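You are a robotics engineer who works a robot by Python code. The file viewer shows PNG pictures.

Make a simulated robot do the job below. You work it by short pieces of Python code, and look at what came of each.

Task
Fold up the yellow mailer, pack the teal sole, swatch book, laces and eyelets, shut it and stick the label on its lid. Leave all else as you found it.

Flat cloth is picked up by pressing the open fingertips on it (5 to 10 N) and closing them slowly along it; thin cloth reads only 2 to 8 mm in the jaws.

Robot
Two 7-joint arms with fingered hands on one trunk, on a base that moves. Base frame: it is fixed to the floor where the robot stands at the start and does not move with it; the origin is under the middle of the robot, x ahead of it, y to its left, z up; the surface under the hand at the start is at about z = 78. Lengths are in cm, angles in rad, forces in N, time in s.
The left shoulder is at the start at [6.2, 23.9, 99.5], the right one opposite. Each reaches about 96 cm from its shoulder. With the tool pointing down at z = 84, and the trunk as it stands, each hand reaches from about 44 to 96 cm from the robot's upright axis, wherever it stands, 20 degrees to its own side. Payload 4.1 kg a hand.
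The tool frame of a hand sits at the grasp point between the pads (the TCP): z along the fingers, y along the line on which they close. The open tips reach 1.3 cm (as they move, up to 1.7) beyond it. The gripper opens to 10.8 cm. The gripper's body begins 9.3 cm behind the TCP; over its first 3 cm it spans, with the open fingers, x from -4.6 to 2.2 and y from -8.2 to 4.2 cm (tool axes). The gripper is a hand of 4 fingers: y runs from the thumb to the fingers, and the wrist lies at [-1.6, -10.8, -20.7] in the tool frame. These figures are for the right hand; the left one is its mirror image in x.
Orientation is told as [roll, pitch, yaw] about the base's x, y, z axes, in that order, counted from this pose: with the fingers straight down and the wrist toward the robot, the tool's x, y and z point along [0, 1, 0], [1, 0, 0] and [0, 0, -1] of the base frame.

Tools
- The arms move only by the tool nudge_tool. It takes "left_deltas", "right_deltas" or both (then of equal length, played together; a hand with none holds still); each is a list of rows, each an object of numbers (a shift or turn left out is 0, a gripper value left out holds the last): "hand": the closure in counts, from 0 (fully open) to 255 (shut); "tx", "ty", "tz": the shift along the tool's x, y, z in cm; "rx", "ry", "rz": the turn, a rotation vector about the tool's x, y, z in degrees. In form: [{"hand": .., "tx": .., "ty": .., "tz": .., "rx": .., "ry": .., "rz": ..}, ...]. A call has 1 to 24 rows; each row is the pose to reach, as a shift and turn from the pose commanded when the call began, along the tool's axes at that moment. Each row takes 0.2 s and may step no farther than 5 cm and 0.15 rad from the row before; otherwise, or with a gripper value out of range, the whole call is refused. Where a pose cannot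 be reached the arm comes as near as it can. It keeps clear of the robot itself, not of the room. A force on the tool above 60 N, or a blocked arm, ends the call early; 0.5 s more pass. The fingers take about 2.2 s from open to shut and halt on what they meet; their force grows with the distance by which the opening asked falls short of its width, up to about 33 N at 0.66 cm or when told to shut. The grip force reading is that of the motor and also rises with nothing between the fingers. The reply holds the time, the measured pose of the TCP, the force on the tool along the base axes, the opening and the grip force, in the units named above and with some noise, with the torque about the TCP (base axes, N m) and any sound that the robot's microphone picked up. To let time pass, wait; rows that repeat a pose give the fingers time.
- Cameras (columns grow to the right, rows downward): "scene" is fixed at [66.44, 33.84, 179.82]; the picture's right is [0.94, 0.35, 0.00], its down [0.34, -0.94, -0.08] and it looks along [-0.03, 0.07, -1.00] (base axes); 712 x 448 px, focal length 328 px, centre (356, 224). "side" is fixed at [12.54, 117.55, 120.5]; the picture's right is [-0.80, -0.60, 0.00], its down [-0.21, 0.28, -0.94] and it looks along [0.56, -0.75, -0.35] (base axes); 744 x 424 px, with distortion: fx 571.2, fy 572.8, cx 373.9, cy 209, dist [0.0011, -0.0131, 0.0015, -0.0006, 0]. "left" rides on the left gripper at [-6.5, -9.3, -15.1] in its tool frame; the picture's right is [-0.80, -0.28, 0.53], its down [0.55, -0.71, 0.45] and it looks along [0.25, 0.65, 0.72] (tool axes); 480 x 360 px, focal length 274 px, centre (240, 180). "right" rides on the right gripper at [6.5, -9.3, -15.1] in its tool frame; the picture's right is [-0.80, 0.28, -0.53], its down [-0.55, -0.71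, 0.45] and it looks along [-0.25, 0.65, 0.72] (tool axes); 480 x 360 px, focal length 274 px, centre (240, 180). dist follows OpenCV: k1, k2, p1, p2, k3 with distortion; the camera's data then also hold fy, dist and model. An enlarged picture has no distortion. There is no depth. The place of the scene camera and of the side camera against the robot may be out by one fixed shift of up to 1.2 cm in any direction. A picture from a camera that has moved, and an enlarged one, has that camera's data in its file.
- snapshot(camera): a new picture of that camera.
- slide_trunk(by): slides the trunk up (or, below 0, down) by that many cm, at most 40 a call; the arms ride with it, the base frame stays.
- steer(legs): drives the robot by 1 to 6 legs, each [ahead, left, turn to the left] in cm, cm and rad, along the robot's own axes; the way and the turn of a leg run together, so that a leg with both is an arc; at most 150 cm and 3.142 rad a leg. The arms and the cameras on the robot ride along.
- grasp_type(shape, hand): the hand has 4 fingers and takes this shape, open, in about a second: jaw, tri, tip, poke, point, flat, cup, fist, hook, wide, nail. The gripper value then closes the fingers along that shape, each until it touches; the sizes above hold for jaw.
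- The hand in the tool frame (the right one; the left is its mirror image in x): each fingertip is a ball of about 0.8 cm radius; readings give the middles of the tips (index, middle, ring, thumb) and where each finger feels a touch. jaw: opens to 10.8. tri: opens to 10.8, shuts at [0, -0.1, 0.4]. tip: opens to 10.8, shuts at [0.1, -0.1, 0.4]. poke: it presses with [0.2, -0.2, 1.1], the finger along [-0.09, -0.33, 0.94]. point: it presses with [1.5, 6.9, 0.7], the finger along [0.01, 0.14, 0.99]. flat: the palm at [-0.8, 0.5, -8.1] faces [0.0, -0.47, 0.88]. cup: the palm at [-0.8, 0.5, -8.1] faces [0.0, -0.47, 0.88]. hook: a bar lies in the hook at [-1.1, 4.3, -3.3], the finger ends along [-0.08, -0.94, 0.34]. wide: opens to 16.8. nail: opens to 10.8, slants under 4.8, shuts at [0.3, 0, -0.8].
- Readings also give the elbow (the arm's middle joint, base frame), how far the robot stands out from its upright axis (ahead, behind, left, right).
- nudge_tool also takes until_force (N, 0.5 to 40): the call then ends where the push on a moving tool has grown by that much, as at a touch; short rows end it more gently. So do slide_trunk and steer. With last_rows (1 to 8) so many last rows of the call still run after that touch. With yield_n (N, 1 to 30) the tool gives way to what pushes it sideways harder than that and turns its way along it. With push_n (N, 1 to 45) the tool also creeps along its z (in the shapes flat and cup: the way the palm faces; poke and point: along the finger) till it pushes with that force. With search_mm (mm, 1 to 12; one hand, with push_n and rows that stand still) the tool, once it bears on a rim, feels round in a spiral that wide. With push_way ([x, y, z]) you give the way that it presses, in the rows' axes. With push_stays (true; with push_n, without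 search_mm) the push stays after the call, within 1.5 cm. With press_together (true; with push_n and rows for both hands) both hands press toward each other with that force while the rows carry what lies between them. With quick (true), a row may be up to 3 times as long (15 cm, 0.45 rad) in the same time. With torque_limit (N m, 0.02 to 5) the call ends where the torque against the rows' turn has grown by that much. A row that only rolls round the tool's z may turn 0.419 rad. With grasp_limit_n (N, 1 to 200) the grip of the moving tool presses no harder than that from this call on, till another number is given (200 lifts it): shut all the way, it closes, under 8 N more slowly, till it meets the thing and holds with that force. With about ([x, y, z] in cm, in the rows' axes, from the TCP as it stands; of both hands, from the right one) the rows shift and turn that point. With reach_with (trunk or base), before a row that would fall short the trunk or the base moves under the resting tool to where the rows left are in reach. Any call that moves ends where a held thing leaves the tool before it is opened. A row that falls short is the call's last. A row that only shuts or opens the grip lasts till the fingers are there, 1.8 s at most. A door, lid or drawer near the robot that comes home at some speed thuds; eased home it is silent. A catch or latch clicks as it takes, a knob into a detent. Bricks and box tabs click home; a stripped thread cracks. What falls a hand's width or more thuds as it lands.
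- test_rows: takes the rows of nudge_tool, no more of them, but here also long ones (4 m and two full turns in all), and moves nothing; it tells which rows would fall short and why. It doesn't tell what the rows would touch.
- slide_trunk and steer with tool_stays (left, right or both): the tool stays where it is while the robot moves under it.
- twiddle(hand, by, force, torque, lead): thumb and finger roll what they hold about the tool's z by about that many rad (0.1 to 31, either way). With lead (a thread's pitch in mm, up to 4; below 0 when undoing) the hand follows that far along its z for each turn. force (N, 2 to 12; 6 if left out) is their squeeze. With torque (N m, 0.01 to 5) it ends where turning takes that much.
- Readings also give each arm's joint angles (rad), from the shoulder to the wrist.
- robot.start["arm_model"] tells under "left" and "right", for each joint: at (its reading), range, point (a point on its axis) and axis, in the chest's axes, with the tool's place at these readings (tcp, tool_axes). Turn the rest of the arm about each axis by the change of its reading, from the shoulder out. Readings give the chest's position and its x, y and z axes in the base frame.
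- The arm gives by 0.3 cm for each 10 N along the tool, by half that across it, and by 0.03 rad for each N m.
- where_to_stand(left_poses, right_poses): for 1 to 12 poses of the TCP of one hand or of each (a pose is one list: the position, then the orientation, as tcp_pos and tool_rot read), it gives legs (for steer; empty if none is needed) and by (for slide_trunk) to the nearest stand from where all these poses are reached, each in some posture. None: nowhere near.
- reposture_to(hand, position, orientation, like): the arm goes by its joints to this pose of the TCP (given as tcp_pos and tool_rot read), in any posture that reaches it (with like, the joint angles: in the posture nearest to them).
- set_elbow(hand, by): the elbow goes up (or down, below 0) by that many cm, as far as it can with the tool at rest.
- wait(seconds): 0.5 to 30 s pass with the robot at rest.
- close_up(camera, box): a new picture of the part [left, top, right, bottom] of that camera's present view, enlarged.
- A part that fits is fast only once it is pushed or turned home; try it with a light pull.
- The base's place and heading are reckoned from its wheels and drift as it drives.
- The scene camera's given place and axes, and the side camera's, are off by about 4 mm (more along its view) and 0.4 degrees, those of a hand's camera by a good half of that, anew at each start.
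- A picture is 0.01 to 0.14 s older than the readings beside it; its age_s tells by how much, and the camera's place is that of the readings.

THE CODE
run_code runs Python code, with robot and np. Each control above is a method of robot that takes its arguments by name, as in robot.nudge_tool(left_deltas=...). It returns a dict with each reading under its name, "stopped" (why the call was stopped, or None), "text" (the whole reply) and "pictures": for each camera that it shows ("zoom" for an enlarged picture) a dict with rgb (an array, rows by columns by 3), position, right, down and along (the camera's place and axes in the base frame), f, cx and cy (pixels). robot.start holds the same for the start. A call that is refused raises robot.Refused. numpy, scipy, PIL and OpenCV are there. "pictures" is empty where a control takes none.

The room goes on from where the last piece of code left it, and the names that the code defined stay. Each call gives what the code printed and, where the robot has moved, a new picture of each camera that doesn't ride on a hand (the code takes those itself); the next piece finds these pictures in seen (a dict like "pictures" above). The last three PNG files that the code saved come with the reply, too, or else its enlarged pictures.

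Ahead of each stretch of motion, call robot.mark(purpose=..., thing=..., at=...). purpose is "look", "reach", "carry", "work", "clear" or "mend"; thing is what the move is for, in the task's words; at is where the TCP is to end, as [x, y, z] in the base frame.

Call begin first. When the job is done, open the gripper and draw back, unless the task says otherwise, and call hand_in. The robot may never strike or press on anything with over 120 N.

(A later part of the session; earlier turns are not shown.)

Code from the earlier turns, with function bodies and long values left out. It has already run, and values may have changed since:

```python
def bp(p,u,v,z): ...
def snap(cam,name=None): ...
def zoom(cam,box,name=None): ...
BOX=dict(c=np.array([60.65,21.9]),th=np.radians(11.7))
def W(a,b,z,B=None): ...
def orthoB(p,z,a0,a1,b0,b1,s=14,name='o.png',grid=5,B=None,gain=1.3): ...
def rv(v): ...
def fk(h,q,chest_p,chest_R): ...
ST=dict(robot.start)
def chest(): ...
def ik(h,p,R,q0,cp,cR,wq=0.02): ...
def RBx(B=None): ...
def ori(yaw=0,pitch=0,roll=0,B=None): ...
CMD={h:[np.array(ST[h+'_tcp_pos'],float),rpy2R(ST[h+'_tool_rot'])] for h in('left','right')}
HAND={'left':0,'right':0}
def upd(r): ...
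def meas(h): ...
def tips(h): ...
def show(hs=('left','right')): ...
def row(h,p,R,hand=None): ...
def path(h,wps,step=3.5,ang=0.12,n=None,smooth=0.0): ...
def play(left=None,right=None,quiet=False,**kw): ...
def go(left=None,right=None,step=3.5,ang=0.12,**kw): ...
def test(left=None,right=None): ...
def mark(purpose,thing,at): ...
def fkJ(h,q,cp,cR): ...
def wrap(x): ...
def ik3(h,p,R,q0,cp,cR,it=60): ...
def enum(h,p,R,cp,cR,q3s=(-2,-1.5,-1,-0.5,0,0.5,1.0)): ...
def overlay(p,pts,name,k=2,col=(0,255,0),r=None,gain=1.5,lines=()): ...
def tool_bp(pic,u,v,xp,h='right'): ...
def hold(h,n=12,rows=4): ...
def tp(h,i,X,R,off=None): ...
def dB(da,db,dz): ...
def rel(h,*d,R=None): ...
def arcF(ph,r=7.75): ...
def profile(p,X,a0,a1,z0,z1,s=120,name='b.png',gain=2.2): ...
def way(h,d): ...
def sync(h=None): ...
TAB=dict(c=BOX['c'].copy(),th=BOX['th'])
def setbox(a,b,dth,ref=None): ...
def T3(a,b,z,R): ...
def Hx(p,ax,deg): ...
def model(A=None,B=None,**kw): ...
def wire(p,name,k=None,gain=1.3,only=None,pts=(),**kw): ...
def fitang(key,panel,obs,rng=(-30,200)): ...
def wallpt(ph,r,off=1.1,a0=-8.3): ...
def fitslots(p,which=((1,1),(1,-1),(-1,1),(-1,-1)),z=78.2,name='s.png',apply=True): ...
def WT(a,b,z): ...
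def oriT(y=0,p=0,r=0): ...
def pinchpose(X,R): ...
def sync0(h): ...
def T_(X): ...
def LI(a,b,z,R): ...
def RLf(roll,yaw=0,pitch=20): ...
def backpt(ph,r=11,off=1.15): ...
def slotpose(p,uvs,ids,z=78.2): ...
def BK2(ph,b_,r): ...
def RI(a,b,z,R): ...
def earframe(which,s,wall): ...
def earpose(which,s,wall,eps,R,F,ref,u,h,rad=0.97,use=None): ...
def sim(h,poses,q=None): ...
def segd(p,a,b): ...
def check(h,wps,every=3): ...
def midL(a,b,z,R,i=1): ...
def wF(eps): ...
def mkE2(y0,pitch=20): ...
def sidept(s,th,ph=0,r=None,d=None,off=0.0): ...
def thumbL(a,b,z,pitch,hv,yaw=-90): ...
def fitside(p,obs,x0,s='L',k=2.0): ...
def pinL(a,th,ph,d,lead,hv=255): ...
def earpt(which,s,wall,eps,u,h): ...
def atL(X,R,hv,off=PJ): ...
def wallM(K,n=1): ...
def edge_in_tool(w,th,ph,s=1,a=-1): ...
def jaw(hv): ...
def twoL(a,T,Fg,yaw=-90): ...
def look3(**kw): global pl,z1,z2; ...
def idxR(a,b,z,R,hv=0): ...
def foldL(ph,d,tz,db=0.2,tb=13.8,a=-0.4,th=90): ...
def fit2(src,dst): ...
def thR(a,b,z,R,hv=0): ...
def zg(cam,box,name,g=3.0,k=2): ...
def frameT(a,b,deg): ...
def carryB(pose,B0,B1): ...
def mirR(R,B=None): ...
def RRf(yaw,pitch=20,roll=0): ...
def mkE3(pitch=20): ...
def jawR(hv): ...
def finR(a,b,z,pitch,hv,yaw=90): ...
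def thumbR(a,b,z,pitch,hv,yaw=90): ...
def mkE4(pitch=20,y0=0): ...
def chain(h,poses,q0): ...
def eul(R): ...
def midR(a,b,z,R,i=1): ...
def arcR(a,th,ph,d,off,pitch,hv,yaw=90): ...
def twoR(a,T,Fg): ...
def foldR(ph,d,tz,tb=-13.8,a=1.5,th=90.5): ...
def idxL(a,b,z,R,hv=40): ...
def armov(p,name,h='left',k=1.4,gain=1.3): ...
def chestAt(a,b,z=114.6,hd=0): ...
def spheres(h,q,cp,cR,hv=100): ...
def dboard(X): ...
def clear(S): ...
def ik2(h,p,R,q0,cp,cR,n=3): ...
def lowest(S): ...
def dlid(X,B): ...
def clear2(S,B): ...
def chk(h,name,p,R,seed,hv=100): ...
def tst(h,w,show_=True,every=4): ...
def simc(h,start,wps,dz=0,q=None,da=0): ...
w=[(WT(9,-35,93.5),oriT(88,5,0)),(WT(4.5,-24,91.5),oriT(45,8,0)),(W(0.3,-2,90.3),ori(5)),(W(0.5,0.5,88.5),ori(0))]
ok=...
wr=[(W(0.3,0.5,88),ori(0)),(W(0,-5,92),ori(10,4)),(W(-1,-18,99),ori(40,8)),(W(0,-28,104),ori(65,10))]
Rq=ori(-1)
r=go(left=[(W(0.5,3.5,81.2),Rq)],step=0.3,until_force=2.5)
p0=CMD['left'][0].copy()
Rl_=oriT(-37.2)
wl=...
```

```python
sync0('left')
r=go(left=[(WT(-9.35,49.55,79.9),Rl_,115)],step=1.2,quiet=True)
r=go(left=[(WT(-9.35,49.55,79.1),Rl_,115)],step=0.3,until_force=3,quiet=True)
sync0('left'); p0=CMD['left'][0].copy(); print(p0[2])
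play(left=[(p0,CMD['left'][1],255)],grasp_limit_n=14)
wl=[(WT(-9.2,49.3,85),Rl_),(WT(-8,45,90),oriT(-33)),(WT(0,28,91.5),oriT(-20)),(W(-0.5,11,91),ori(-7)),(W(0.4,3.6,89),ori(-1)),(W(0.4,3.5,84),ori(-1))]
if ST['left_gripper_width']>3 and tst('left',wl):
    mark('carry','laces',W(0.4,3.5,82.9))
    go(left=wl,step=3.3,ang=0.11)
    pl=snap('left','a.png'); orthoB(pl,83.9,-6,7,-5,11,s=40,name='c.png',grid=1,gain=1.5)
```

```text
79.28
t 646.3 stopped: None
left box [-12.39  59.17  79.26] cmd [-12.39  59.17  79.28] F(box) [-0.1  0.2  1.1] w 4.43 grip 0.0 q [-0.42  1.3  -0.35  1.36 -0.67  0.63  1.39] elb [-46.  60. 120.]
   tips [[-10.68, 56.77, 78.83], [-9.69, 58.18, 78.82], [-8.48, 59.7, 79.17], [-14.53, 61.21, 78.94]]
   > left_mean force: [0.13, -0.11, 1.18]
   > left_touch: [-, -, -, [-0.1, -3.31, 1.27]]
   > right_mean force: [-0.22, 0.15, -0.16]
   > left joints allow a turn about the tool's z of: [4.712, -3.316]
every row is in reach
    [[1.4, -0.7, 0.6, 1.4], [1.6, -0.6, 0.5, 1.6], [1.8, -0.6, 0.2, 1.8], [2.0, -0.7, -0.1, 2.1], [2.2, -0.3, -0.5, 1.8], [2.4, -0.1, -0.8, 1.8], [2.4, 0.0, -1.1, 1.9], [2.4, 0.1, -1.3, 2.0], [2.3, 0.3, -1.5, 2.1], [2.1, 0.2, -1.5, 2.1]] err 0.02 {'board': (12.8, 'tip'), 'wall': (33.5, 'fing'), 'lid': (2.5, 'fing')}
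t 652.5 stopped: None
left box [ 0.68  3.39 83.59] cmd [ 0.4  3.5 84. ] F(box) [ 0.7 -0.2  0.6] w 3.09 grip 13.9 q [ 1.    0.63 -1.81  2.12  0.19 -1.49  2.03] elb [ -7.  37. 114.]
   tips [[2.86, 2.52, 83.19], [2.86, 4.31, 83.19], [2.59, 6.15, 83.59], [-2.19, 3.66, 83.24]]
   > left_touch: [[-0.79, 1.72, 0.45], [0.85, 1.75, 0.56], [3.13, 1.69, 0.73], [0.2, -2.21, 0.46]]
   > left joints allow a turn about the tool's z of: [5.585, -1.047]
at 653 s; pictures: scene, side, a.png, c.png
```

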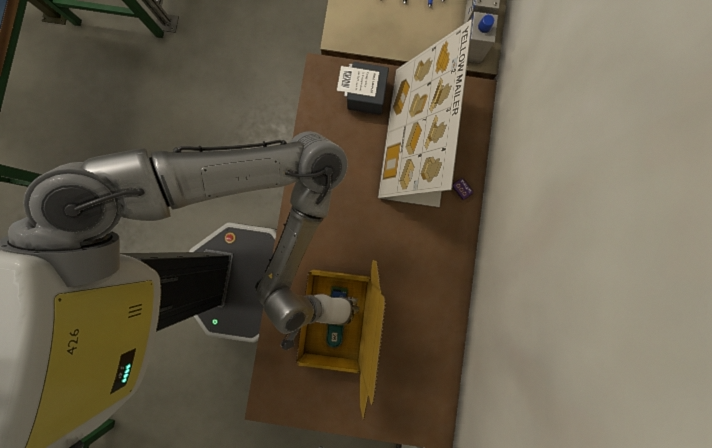

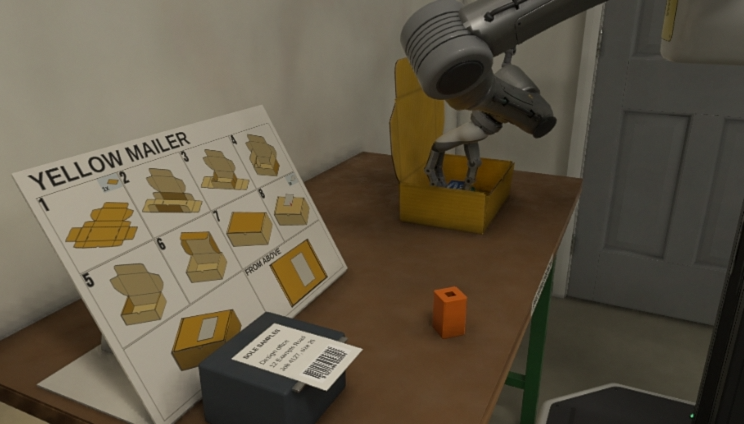

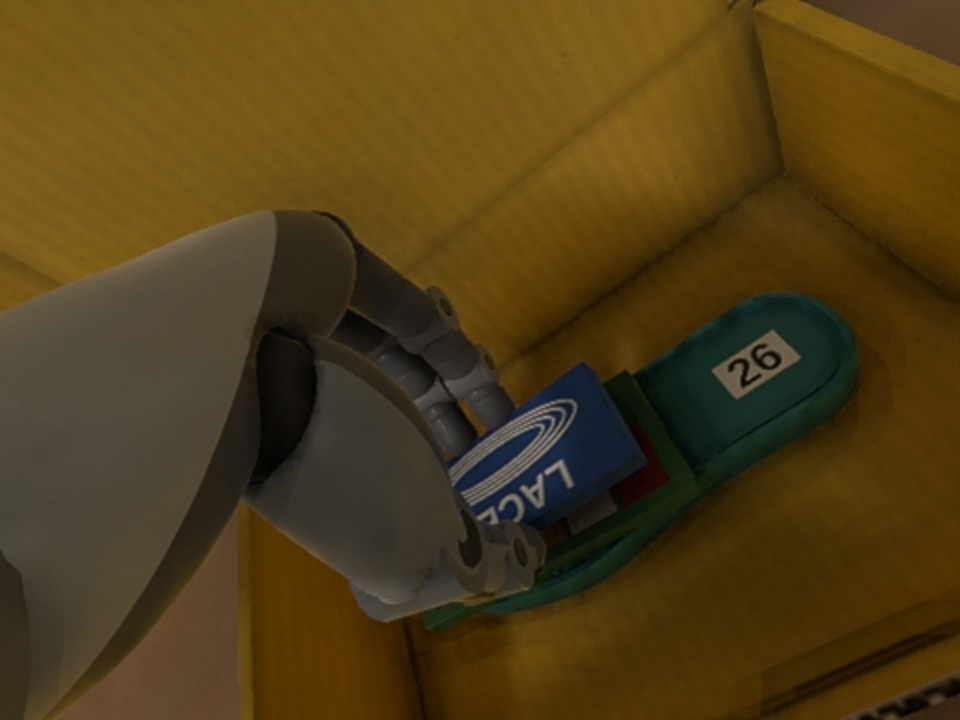

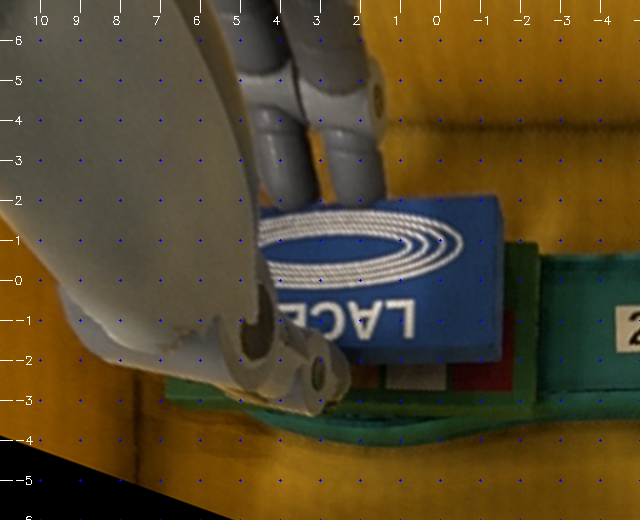

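```python
sync0('left')
r=go(left=[(W(0.45,3.5,82.4),ori(-1))],step=0.3,until_force=2.5)
sync0('left')
EY=np.array([38.1,35.1]); Re=oriT(57,4.5,15)
def eyeP(z,da=0,db=0): return (WT(EY[0]+da,EY[1]+db,z),Re)
wl=[(W(0.3,3.5,89),ori(-1)),(W(0,14,96),ori(0)),(WT(12,20,106),oriT(10))]
q1=simc('left',CMD['left'],wl)
for dz in(-17,-20):
    w2=[(WT(26,20.5,92),oriT(15,4,3)),(WT(34,24,88),oriT(30,4.5,9)),(WT(37.3,31,84.5),oriT(48,4.5,14)),eyeP(82),eyeP(79.3)]
    for k in(1,2,3,5): simc('left',wl[-1],w2[:k],dz,q1)
```

```text
t 653.8 stopped: stopped in row 4 (left hand): the force on the tool changed by as much as was asked; the commanded pose now lies on the row's line, as far along as the tool got
left box [ 0.69  3.48 83.11] cmd [ 0.69  3.48 83.11] F(box) [ 0.7 -0.1 -1. ] w 3.1 grip 13.9 q [ 1.    0.63 -1.82  2.1   0.18 -1.48  2.05] elb [ -7.  37. 114.]
   tips [[2.88, 2.63, 82.71], [2.87, 4.42, 82.7], [2.64, 6.24, 83.19], [-2.18, 3.73, 82.76]]
   > left_touch: [[-0.92, 1.69, 0.41], [0.96, 1.71, 0.46], [3.04, 1.64, 0.67], [0.27, -2.2, 0.35]]
   > left joints allow a turn about the tool's z of: [5.76, -1.047]
   > stopped in row 4 (left hand): the force on the tool changed by as much as was asked; the commanded pose now lies on the row's line, as far along as the tool got
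  err 0.0 margins [1.69 1.05 0.76 0.01 2.23 0.45 0.96] end [ 1.28  1.49 -1.63  2.42  0.64 -1.14  1.71] {'board': (12.1, 'tip'), 'wall': (26.6, 'fing'), 'lid': (1.2, 'fing')}
  err 0.0 margins [1.57 1.11 0.94 0.14 2.08 0.85 1.31] end [ 1.4   1.26 -1.59  2.02  0.79 -1.16  1.59] {'board': (2.9, 'fing'), 'wall': (12.8, 'fing'), 'lid': (4.6, 'cam')}
  err 0.0 margins [1.56 1.11 0.93 0.14 2.01 0.74 1.31] end [ 1.4   1.01 -1.64  1.61  0.85 -1.27  1.62] {'board': (2.9, 'fing'), 'wall': (4.8, 'fing'), 'lid': (3.8, 'link')}
  err 0.0 margins [1.56 1.11 0.89 0.14 1.89 0.66 1.31] end [ 1.38  0.83 -1.67  1.18  0.97 -1.35  1.6 ] {'board': (2.9, 'fing'), 'wall': (1.9, 'fing'), 'lid': (3.9, 'link')}
  err 0.0 margins [1.56 1.08 0.87 0.14 1.82 0.66 1.31] end [ 1.3   0.68 -1.69  0.82  1.04 -1.29  1.56] {'board': (2.9, 'fing'), 'wall': (1.5, 'fing'), 'lid': (3.8, 'link')}
  err 0.0 margins [1.52 1.1  0.95 0.14 2.01 0.82 1.31] end [ 1.45  1.28 -1.58  2.03  0.85 -1.18  1.55] {'board': (3.0, 'fing'), 'wall': (12.8, 'fing'), 'lid': (3.5, 'cam')}
  err 0.0 margins [1.52 1.1  0.94 0.14 1.97 0.71 1.31] end [ 1.45  1.03 -1.63  1.63  0.89 -1.3   1.59] {'board': (3.0, 'fing'), 'wall': (4.8, 'fing'), 'lid': (3.5, 'cam')}
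  err 0.0 margins [1.52 1.1  0.9  0.14 1.86 0.63 1.31] end [ 1.42  0.86 -1.67  1.21  1.   -1.38  1.58] {'board': (2.9, 'hand'), 'wall': (1.9, 'fing'), 'lid': (3.5, 'cam')}
  err 0.0 margins [1.52 1.1  0.87 0.14 1.81 0.63 1.31] end [ 1.34  0.72 -1.69  0.89  1.05 -1.33  1.56] {'board': (3.0, 'fing'), 'wall': (1.5, 'fing'), 'lid': (3.5, 'cam')}
at 654 s; pictures: scene, side
```

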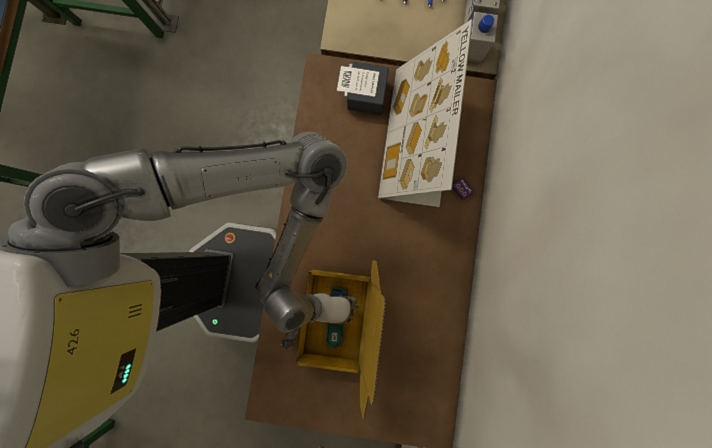

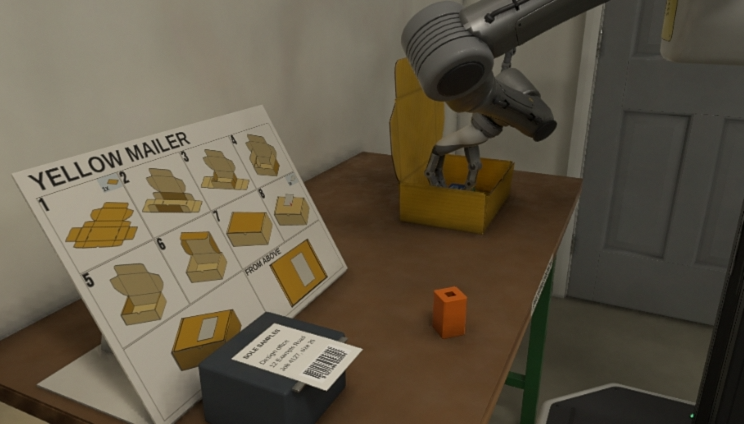

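```python
p0=CMD['left'][0].copy()
wl=[(W(0.3,3.5,89),ori(-1)),(W(-0.5,14,90.5),ori(-3)),(WT(8,19.5,92),oriT(5,2)),(WT(20,19.5,92),oriT(12,4,2))]
if tst('left',wl):
    mark('reach','eyelets',WT(*EY,79.3))
    play(left=[(p0,CMD['left'][1],125)]*2,quiet=True)
    go(left=wl,step=3.2,ang=0.11,quiet=True)
    r=robot.slide_trunk(by=-18,tool_stays='both'); upd(r); sync0('left'); sync0('right'); show()
    pz=zoom('scene',[270,230,410,370]); orthoB(pz,82.5,-13,13,-18,18,s=26,name='a.png',grid=2,gain=1.5)
    pl=snap('left','b.png')
    w2=[(WT(27,20,91.5),oriT(17,4,4)),(WT(34,24,88),oriT(30,4.5,9)),(WT(37.3,31,84.5),oriT(48,4.5,14)),eyeP(82),eyeP(79.3)]
    tst('left',w2)
```

```text
every row is in reach
    [[2.2, 0.2, -1.5, 2.0], [2.3, 0.2, -1.5, 2.0], [2.4, 0.1, -1.4, 1.9], [2.4, 0.1, -1.2, 1.9], [2.3, 0.1, -1.0, 1.9], [2.1, 0.3, -1.0, 1.9], [2.0, 0.3, -1.0, 1.9]] err 0.0 {'board': (3.7, 'fing'), 'wall': (18.8, 'fing'), 'lid': (1.7, 'fing')}
t 662.3 stopped: None
left box [15.86 28.   92.05] cmd [15.86 28.   92.05] F(box) [0.1 0.2 0.3] w 5.44 grip 0.0 q [ 1.44  1.37 -1.65  2.24  0.73 -1.17  1.67] elb [-16.  54. 121.]
   tips [[19.47, 27.73, 91.87], [19.17, 29.55, 91.85], [18.83, 31.32, 92.3], [12.23, 27.66, 91.57]]
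right box [  0.11 -28.03 103.67] cmd [  0.11 -28.03 103.67] F(box) [-0.4 -0.5  0.3] w 7.03 grip 0.1 q [ 2.34  1.69 -2.56  2.06 -0.44  0.62  1.91] elb [-33. -58. 131.]
   tips [[1.11, -23.77, 104.07], [2.85, -24.52, 104.08], [4.3, -25.33, 104.36], [-1.18, -32.01, 102.61]]
every row is in reach
    [[2.2, 0.8, -1.2, 1.7], [1.9, 0.8, -1.2, 1.6], [1.6, 0.9, -1.3, 1.6], [1.2, 1.0, -1.3, 1.6], [0.8, 1.1, -1.3, 1.6], [0.8, 1.1, -1.3, 1.6]] err 0.0 {'board': (3.5, 'link'), 'wall': (1.4, 'fing'), 'lid': (3.7, 'link')}
at 662 s; pictures: scene, side, a.png, b.png
```

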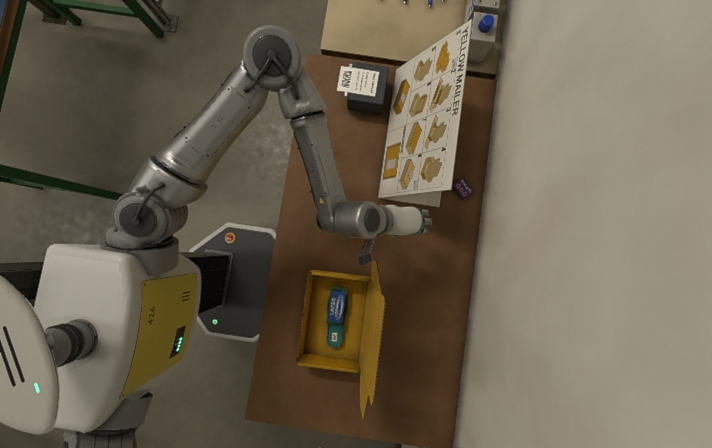

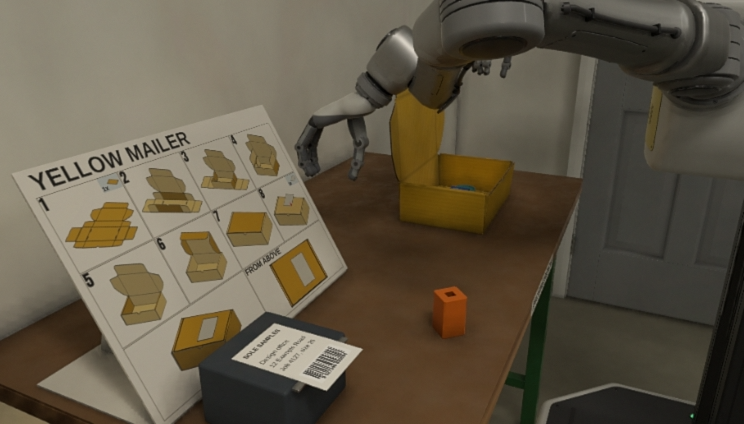

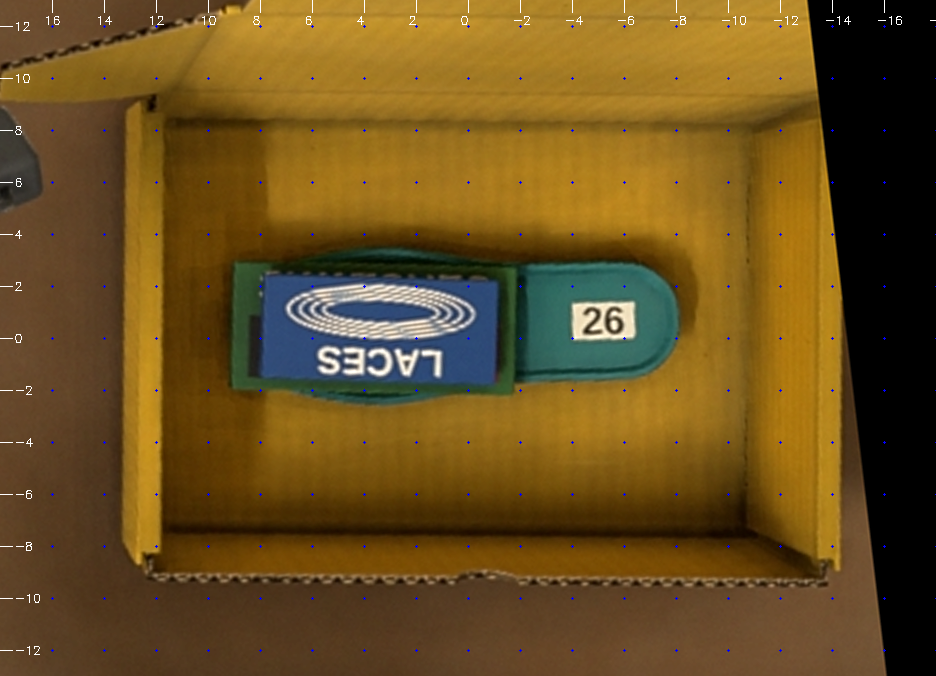

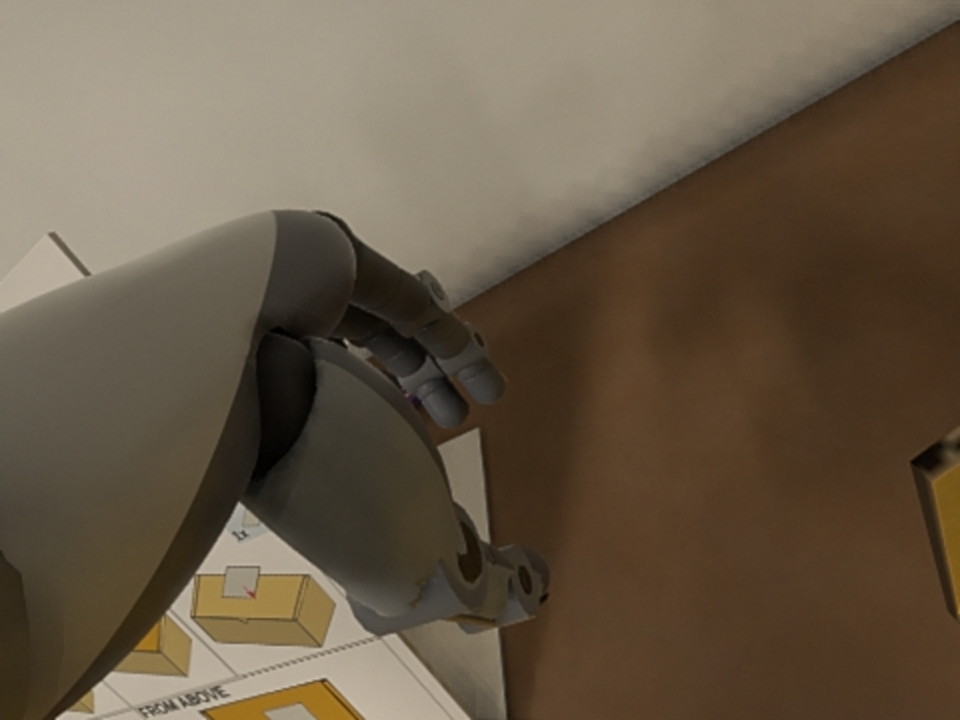

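```python
def nowclear(h='left'):
    cp,cR=chest(); print(clear2(spheres(h,np.array(ST[h+'_joint angles']),cp,cR,min(HAND[h],150)),BOX),'elbow',T_(np.array(ST[h+'_elbow'])))
go(left=w2[:2],step=2.5,ang=0.09); nowclear()
S=tst('left',w2[2:])
pz=zoom('scene',[340,110,500,260],'a.png'); pl=snap('left','b.png'); pd=zg('side',[220,0,460,200],'c.png',g=1.5,k=1)
```

```text
t 664.1 stopped: None
left box [30.25 31.88 87.96] cmd [30.14 32.07 88.  ] F(box) [-0.3  0.8  1.1] w 5.44 grip 0.1 q [ 1.44  1.02 -1.67  1.63  0.88 -1.26  1.62] elb [ -7.  45. 117.]
   tips [[33.76, 32.8, 87.69], [32.9, 34.42, 87.88], [32.04, 35.93, 88.53], [26.89, 30.46, 87.52]]
   > left joints allow a turn about the tool's z of: [2.094, -1.571]
{'board': (4.4, 'hand'), 'wall': (4.8, 'fing'), 'lid': (4.3, 'link')} elbow [ -3.04  35.73 116.82]
every row is in reach
    [[1.5, 0.9, -1.3, 1.6], [1.2, 1.0, -1.3, 1.6], [0.8, 1.1, -1.3, 1.6], [0.8, 1.1, -1.3, 1.6]] err 0.0 {'board': (3.4, 'link'), 'wall': (1.4, 'fing'), 'lid': (5.4, 'link')}
at 664 s; pictures: scene, side, a.png, b.png, c.png
```

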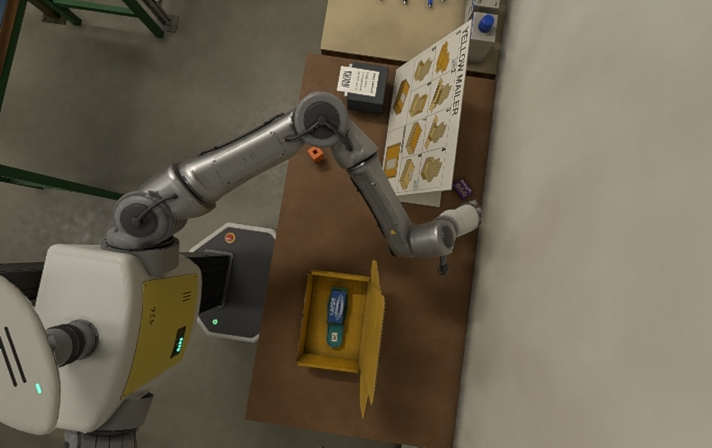

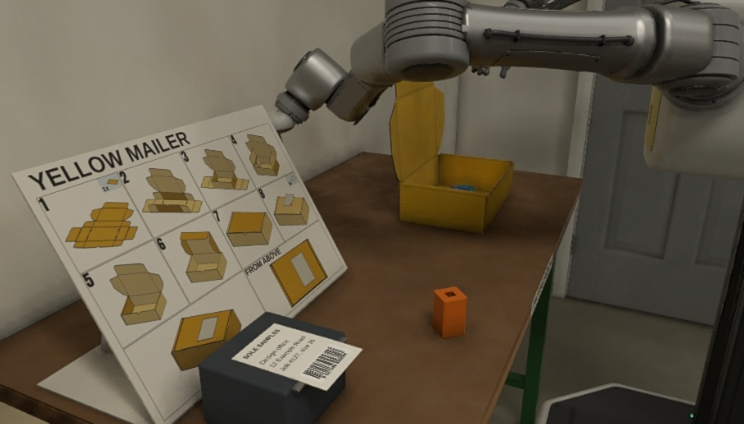

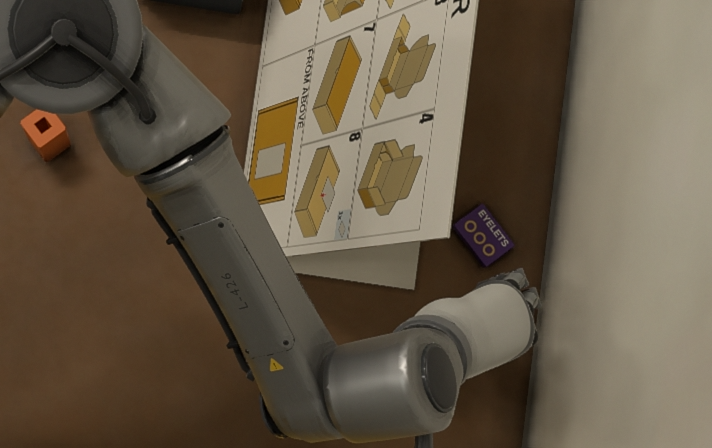

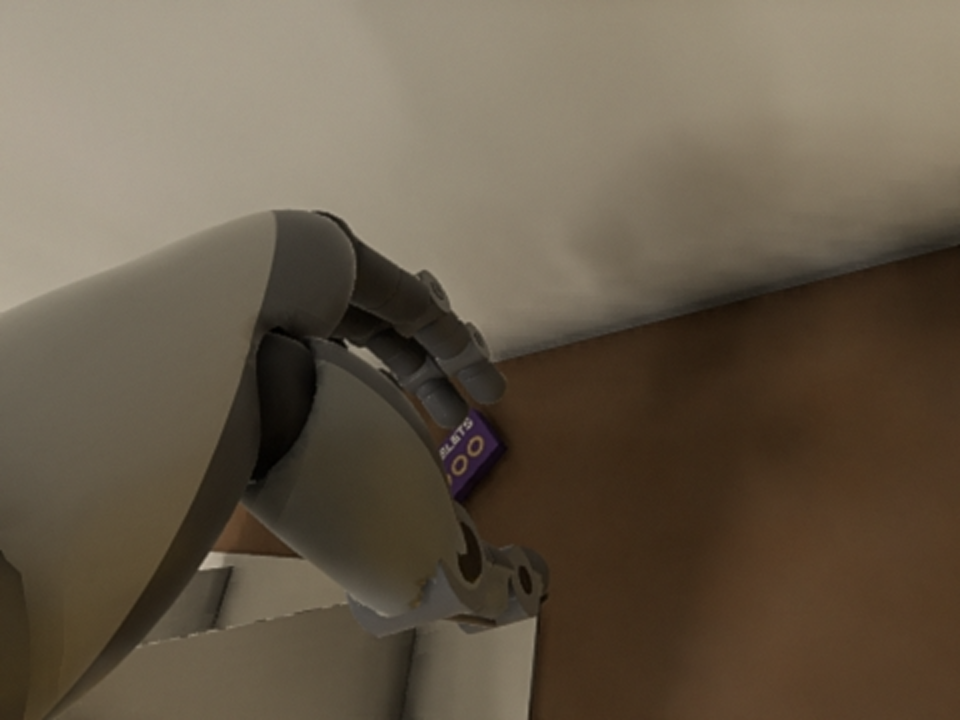

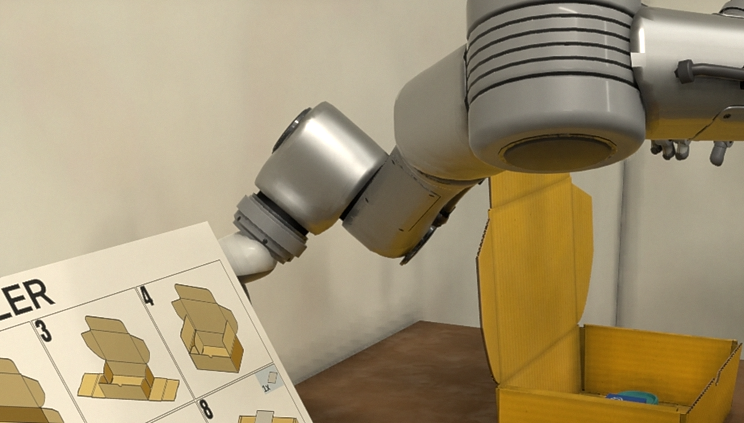

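```python
print('wall line',[T_(bp(pl,u/2,v/2,77.95)).tolist() for u,v in[(520,357),(700,310),(900,259)]])
orthoB(pl,79.15,32,46,27,41,s=45,name='a.png',B=TAB,grid=1,gain=1.8)
pe=zoom('scene',[440,165,490,210]); orthoB(pe,79.15,32,46,27,41,s=45,name='b.png',B=TAB,grid=1,gain=1.8)
```

```text
wall line [[44.95, 31.93, 77.95], [45.01, 20.42, 77.95], [44.99, 12.36, 77.95]]
at 664 s; pictures: a.png, b.png
```

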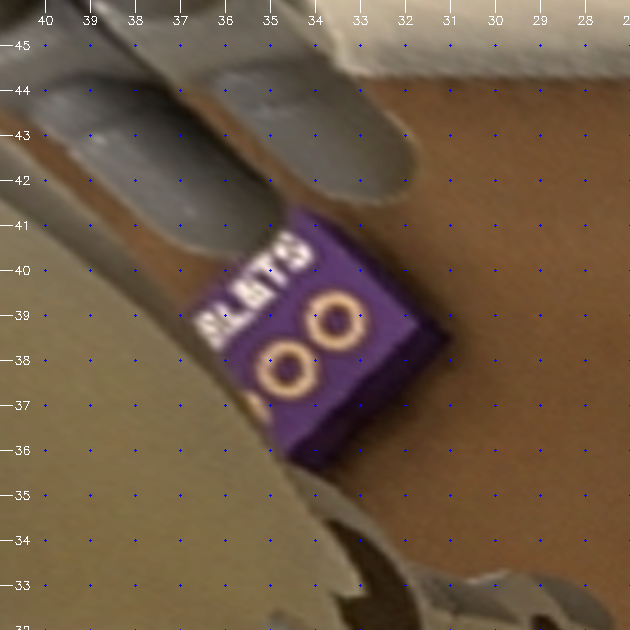

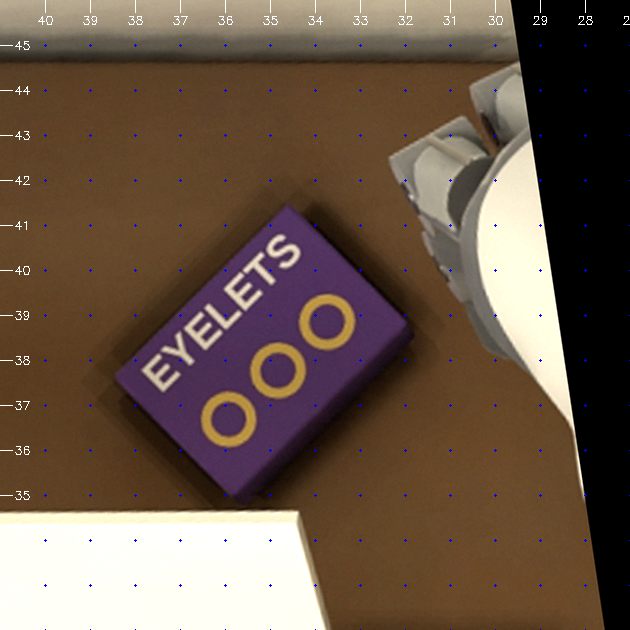

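```python
EY=np.array([38.25,35.0])
for ypr in[(57,4.5,15),(56,3.5,13),(60,3,10),(62,2.5,9),(65,2,7)]:
    Re=oriT(*ypr); print(ypr,end=' '); simc('left',CMD['left'],[(WT(37.3,31,84.5),oriT(48,4.5,13)),eyeP(82),eyeP(79.3)])
    print('      tips z',[round(float((Re@np.array(v))[2]),2) for v in([-0.9,2.8,.42],[1,2.8,.42],[2.8,2.8,0],[.25,-2.8,.32])])
```

```text
(57, 4.5, 15)   err 0.0 margins [1.53 1.09 0.84 0.8  1.79 0.67 1.37] end [ 1.33  0.69 -1.72  0.83  1.07 -1.29  1.56] {'board': (3.5, 'link'), 'wall': (1.3, 'cam'), 'lid': (5.4, 'link')}
      tips z [-0.42, 0.07, 0.94, -0.46]
(56, 3.5, 13)   err 0.03 margins [1.53 1.13 0.86 0.86 1.8  0.68 1.37] end [ 1.32  0.73 -1.71  0.9   1.06 -1.27  1.58] {'board': (2.8, 'link'), 'wall': (1.3, 'fing'), 'lid': (5.4, 'link')}
      tips z [-0.44, -0.01, 0.8, -0.43]
(60, 3, 10)   err 0.03 margins [1.53 1.14 0.87 0.86 1.79 0.67 1.35] end [ 1.32  0.74 -1.69  0.9   1.07 -1.28  1.65] {'board': (2.6, 'link'), 'wall': (1.5, 'cam'), 'lid': (5.4, 'link')}
      tips z [-0.42, -0.09, 0.63, -0.42]
(62, 2.5, 9)   err 0.03 margins [1.53 1.13 0.87 0.85 1.77 0.67 1.33] end [ 1.32  0.73 -1.68  0.88  1.08 -1.28  1.67] {'board': (2.5, 'link'), 'wall': (1.2, 'cam'), 'lid': (5.4, 'link')}
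      tips z [-0.43, -0.14, 0.56, -0.4]
(65, 2, 7)   err 0.0 margins [1.53 1.13 0.87 0.84 1.77 0.67 1.29] end [ 1.31  0.73 -1.67  0.88  1.09 -1.29  1.71] {'board': (2.4, 'link'), 'wall': (0.9, 'cam'), 'lid': (5.4, 'link')}
      tips z [-0.43, -0.2, 0.44, -0.38]
at 664 s; pictures: none, as the robot has not moved
```

```python
Re=oriT(59,3,11)
go(left=[(WT(37.0,31,84.5),oriT(48,4,12)),(eyeP(81.2)[0],Re,118)],step=1.6,ang=0.07); nowclear()
print(T_(tips('left')))
pz=zoom('scene',[380,130,500,250],'a.png'); pl=snap('left'); orthoB(pl,79.15,32,46,27,41,s=45,name='b.png',B=TAB,grid=1,gain=2.0); pd=zg('side',[220,40,400,180],'c.png',g=1.5,k=1)
```

```text
t 666.6 stopped: None
left box [34.98 42.93 80.99] cmd [34.74 42.93 81.2 ] F(box) [-0.1  0.1 -0.5] w 5.66 grip 0.0 q [ 1.36  0.76 -1.71  0.93  1.09 -1.3   1.62] elb [ -3.  38. 110.]
   tips [[37.61, 45.58, 80.61], [36.18, 46.46, 80.76], [34.72, 47.58, 81.61], [32.53, 39.98, 80.58]]
   > left joints allow a turn about the tool's z of: [1.571, -0.175]
{'board': (3.0, 'link'), 'wall': (1.5, 'fing'), 'lid': (10.3, 'link')} elbow [  1.04  28.46 110.3 ]
[[41.04 37.74 80.61]
 [39.58 38.57 80.76]
 [38.08 39.64 81.61]
 [36.14 31.98 80.58]]
at 667 s; pictures: scene, side, a.png, b.png, c.png
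```

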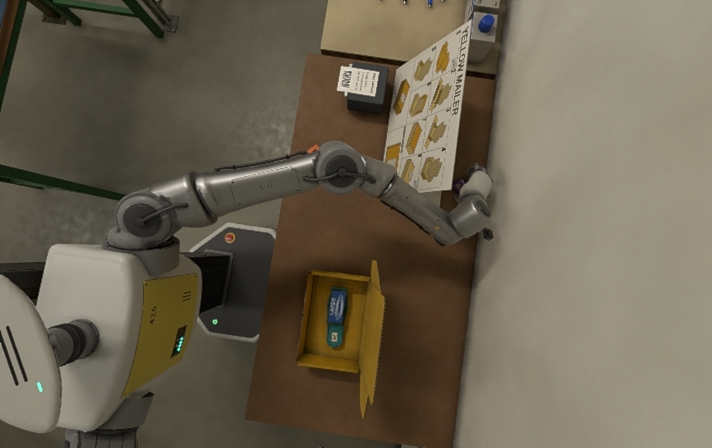

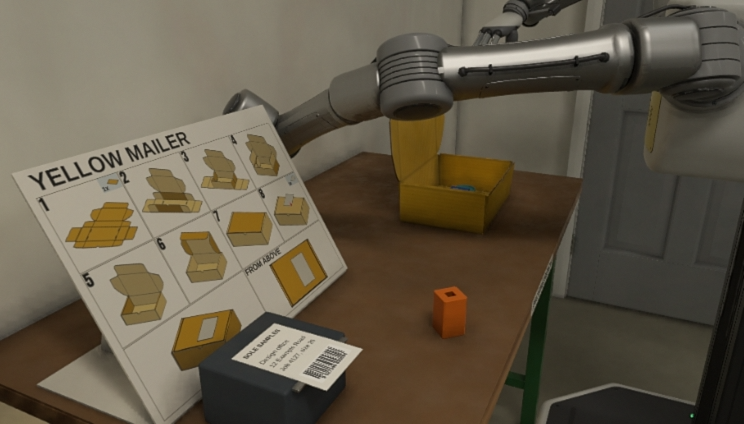

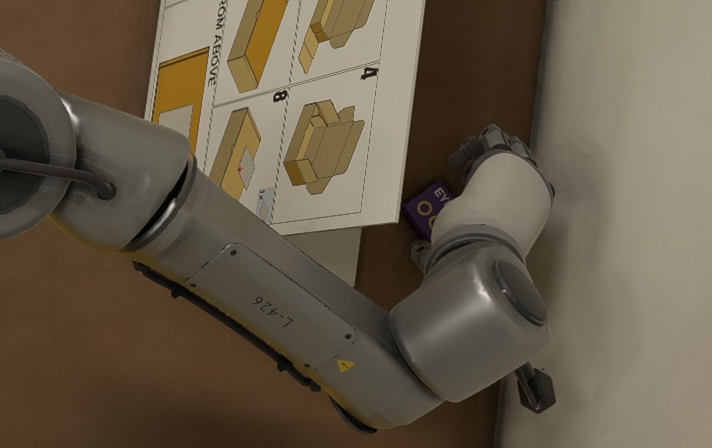

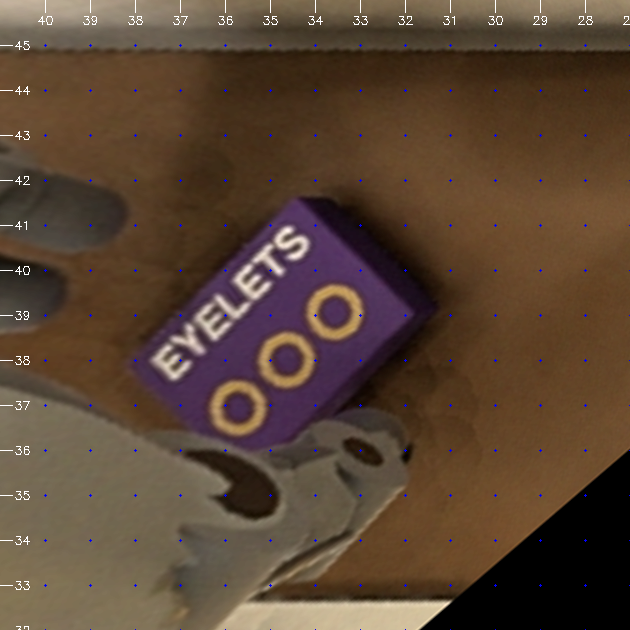

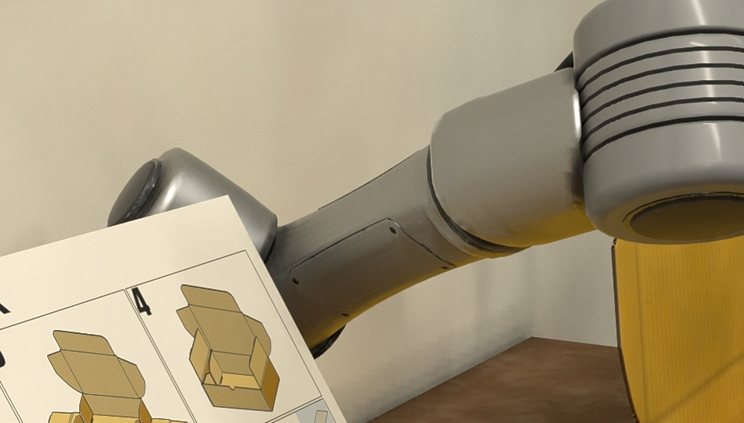

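```python
c0=CMD['left'][0].copy()
r=go(left=[(c0+[0,0,-1.1],Re)],step=1.2,quiet=True)
r=go(left=[(c0+[0,0,-2.0],Re)],step=0.25,until_force=2.5)
print(T_(tips('left')))
sync0('left'); p0=CMD['left'][0].copy()
if p0[2]<79.4:
    play(left=[(p0,CMD['left'][1],255)]*3,grasp_limit_n=12)
    pl=snap('left'); overlay(pl,tips('left'),'b.png',gain=1.8); nowclear()
```

```text
t 669.5 stopped: stopped in row 4 (left hand): the force on the tool changed by as much as was asked; the commanded pose now lies on the row's line, as far along as the tool got
left box [34.76 42.84 79.3 ] cmd [34.76 42.84 79.3 ] F(box) [0.2 0.3 0.5] w 5.7 grip 0.0 q [ 1.34  0.74 -1.7   0.91  1.08 -1.28  1.63] elb [ -3.  38. 109.]
   tips [[37.38, 45.49, 78.91], [35.94, 46.37, 79.06], [34.49, 47.49, 79.92], [32.31, 39.89, 78.9]]
   > left joints allow a turn about the tool's z of: [1.571, -0.175]
   > stopped in row 4 (left hand): the force on the tool changed by as much as was asked; the commanded pose now lies on the row's line, as far along as the tool got
[[40.81 37.64 78.91]
 [39.35 38.48 79.06]
 [37.86 39.55 79.92]
 [35.92 31.88 78.9 ]]
t 671.2 stopped: None
left box [34.75 42.85 79.3 ] cmd [34.76 42.84 79.3 ] F(box) [-0.6 -0.3  0.5] w 3.39 grip 12.1 q [ 1.34  0.74 -1.7   0.92  1.08 -1.28  1.63] elb [ -3.  38. 109.]
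   tips [[36.47, 44.06, 78.86], [35.18, 45.3, 79.14], [33.29, 45.72, 79.78], [33.11, 40.68, 78.84]]
   > left_mean force: [0.23, 0.02, 0.75]
   > left_touch: [[-0.78, 1.56, 0.38], [0.97, 1.81, 0.74], -, [0.08, -2.23, 0.32]]
   > right_mean force: [-0.11, 0.04, -0.19]
   > left joints allow a turn about the tool's z of: [1.571, -0.175]
{'board': (2.9, 'link'), 'wall': (1.7, 'cam'), 'lid': (9.9, 'link')} elbow [  0.87  28.41 109.1 ]
at 671 s; pictures: scene, side, b.png
```

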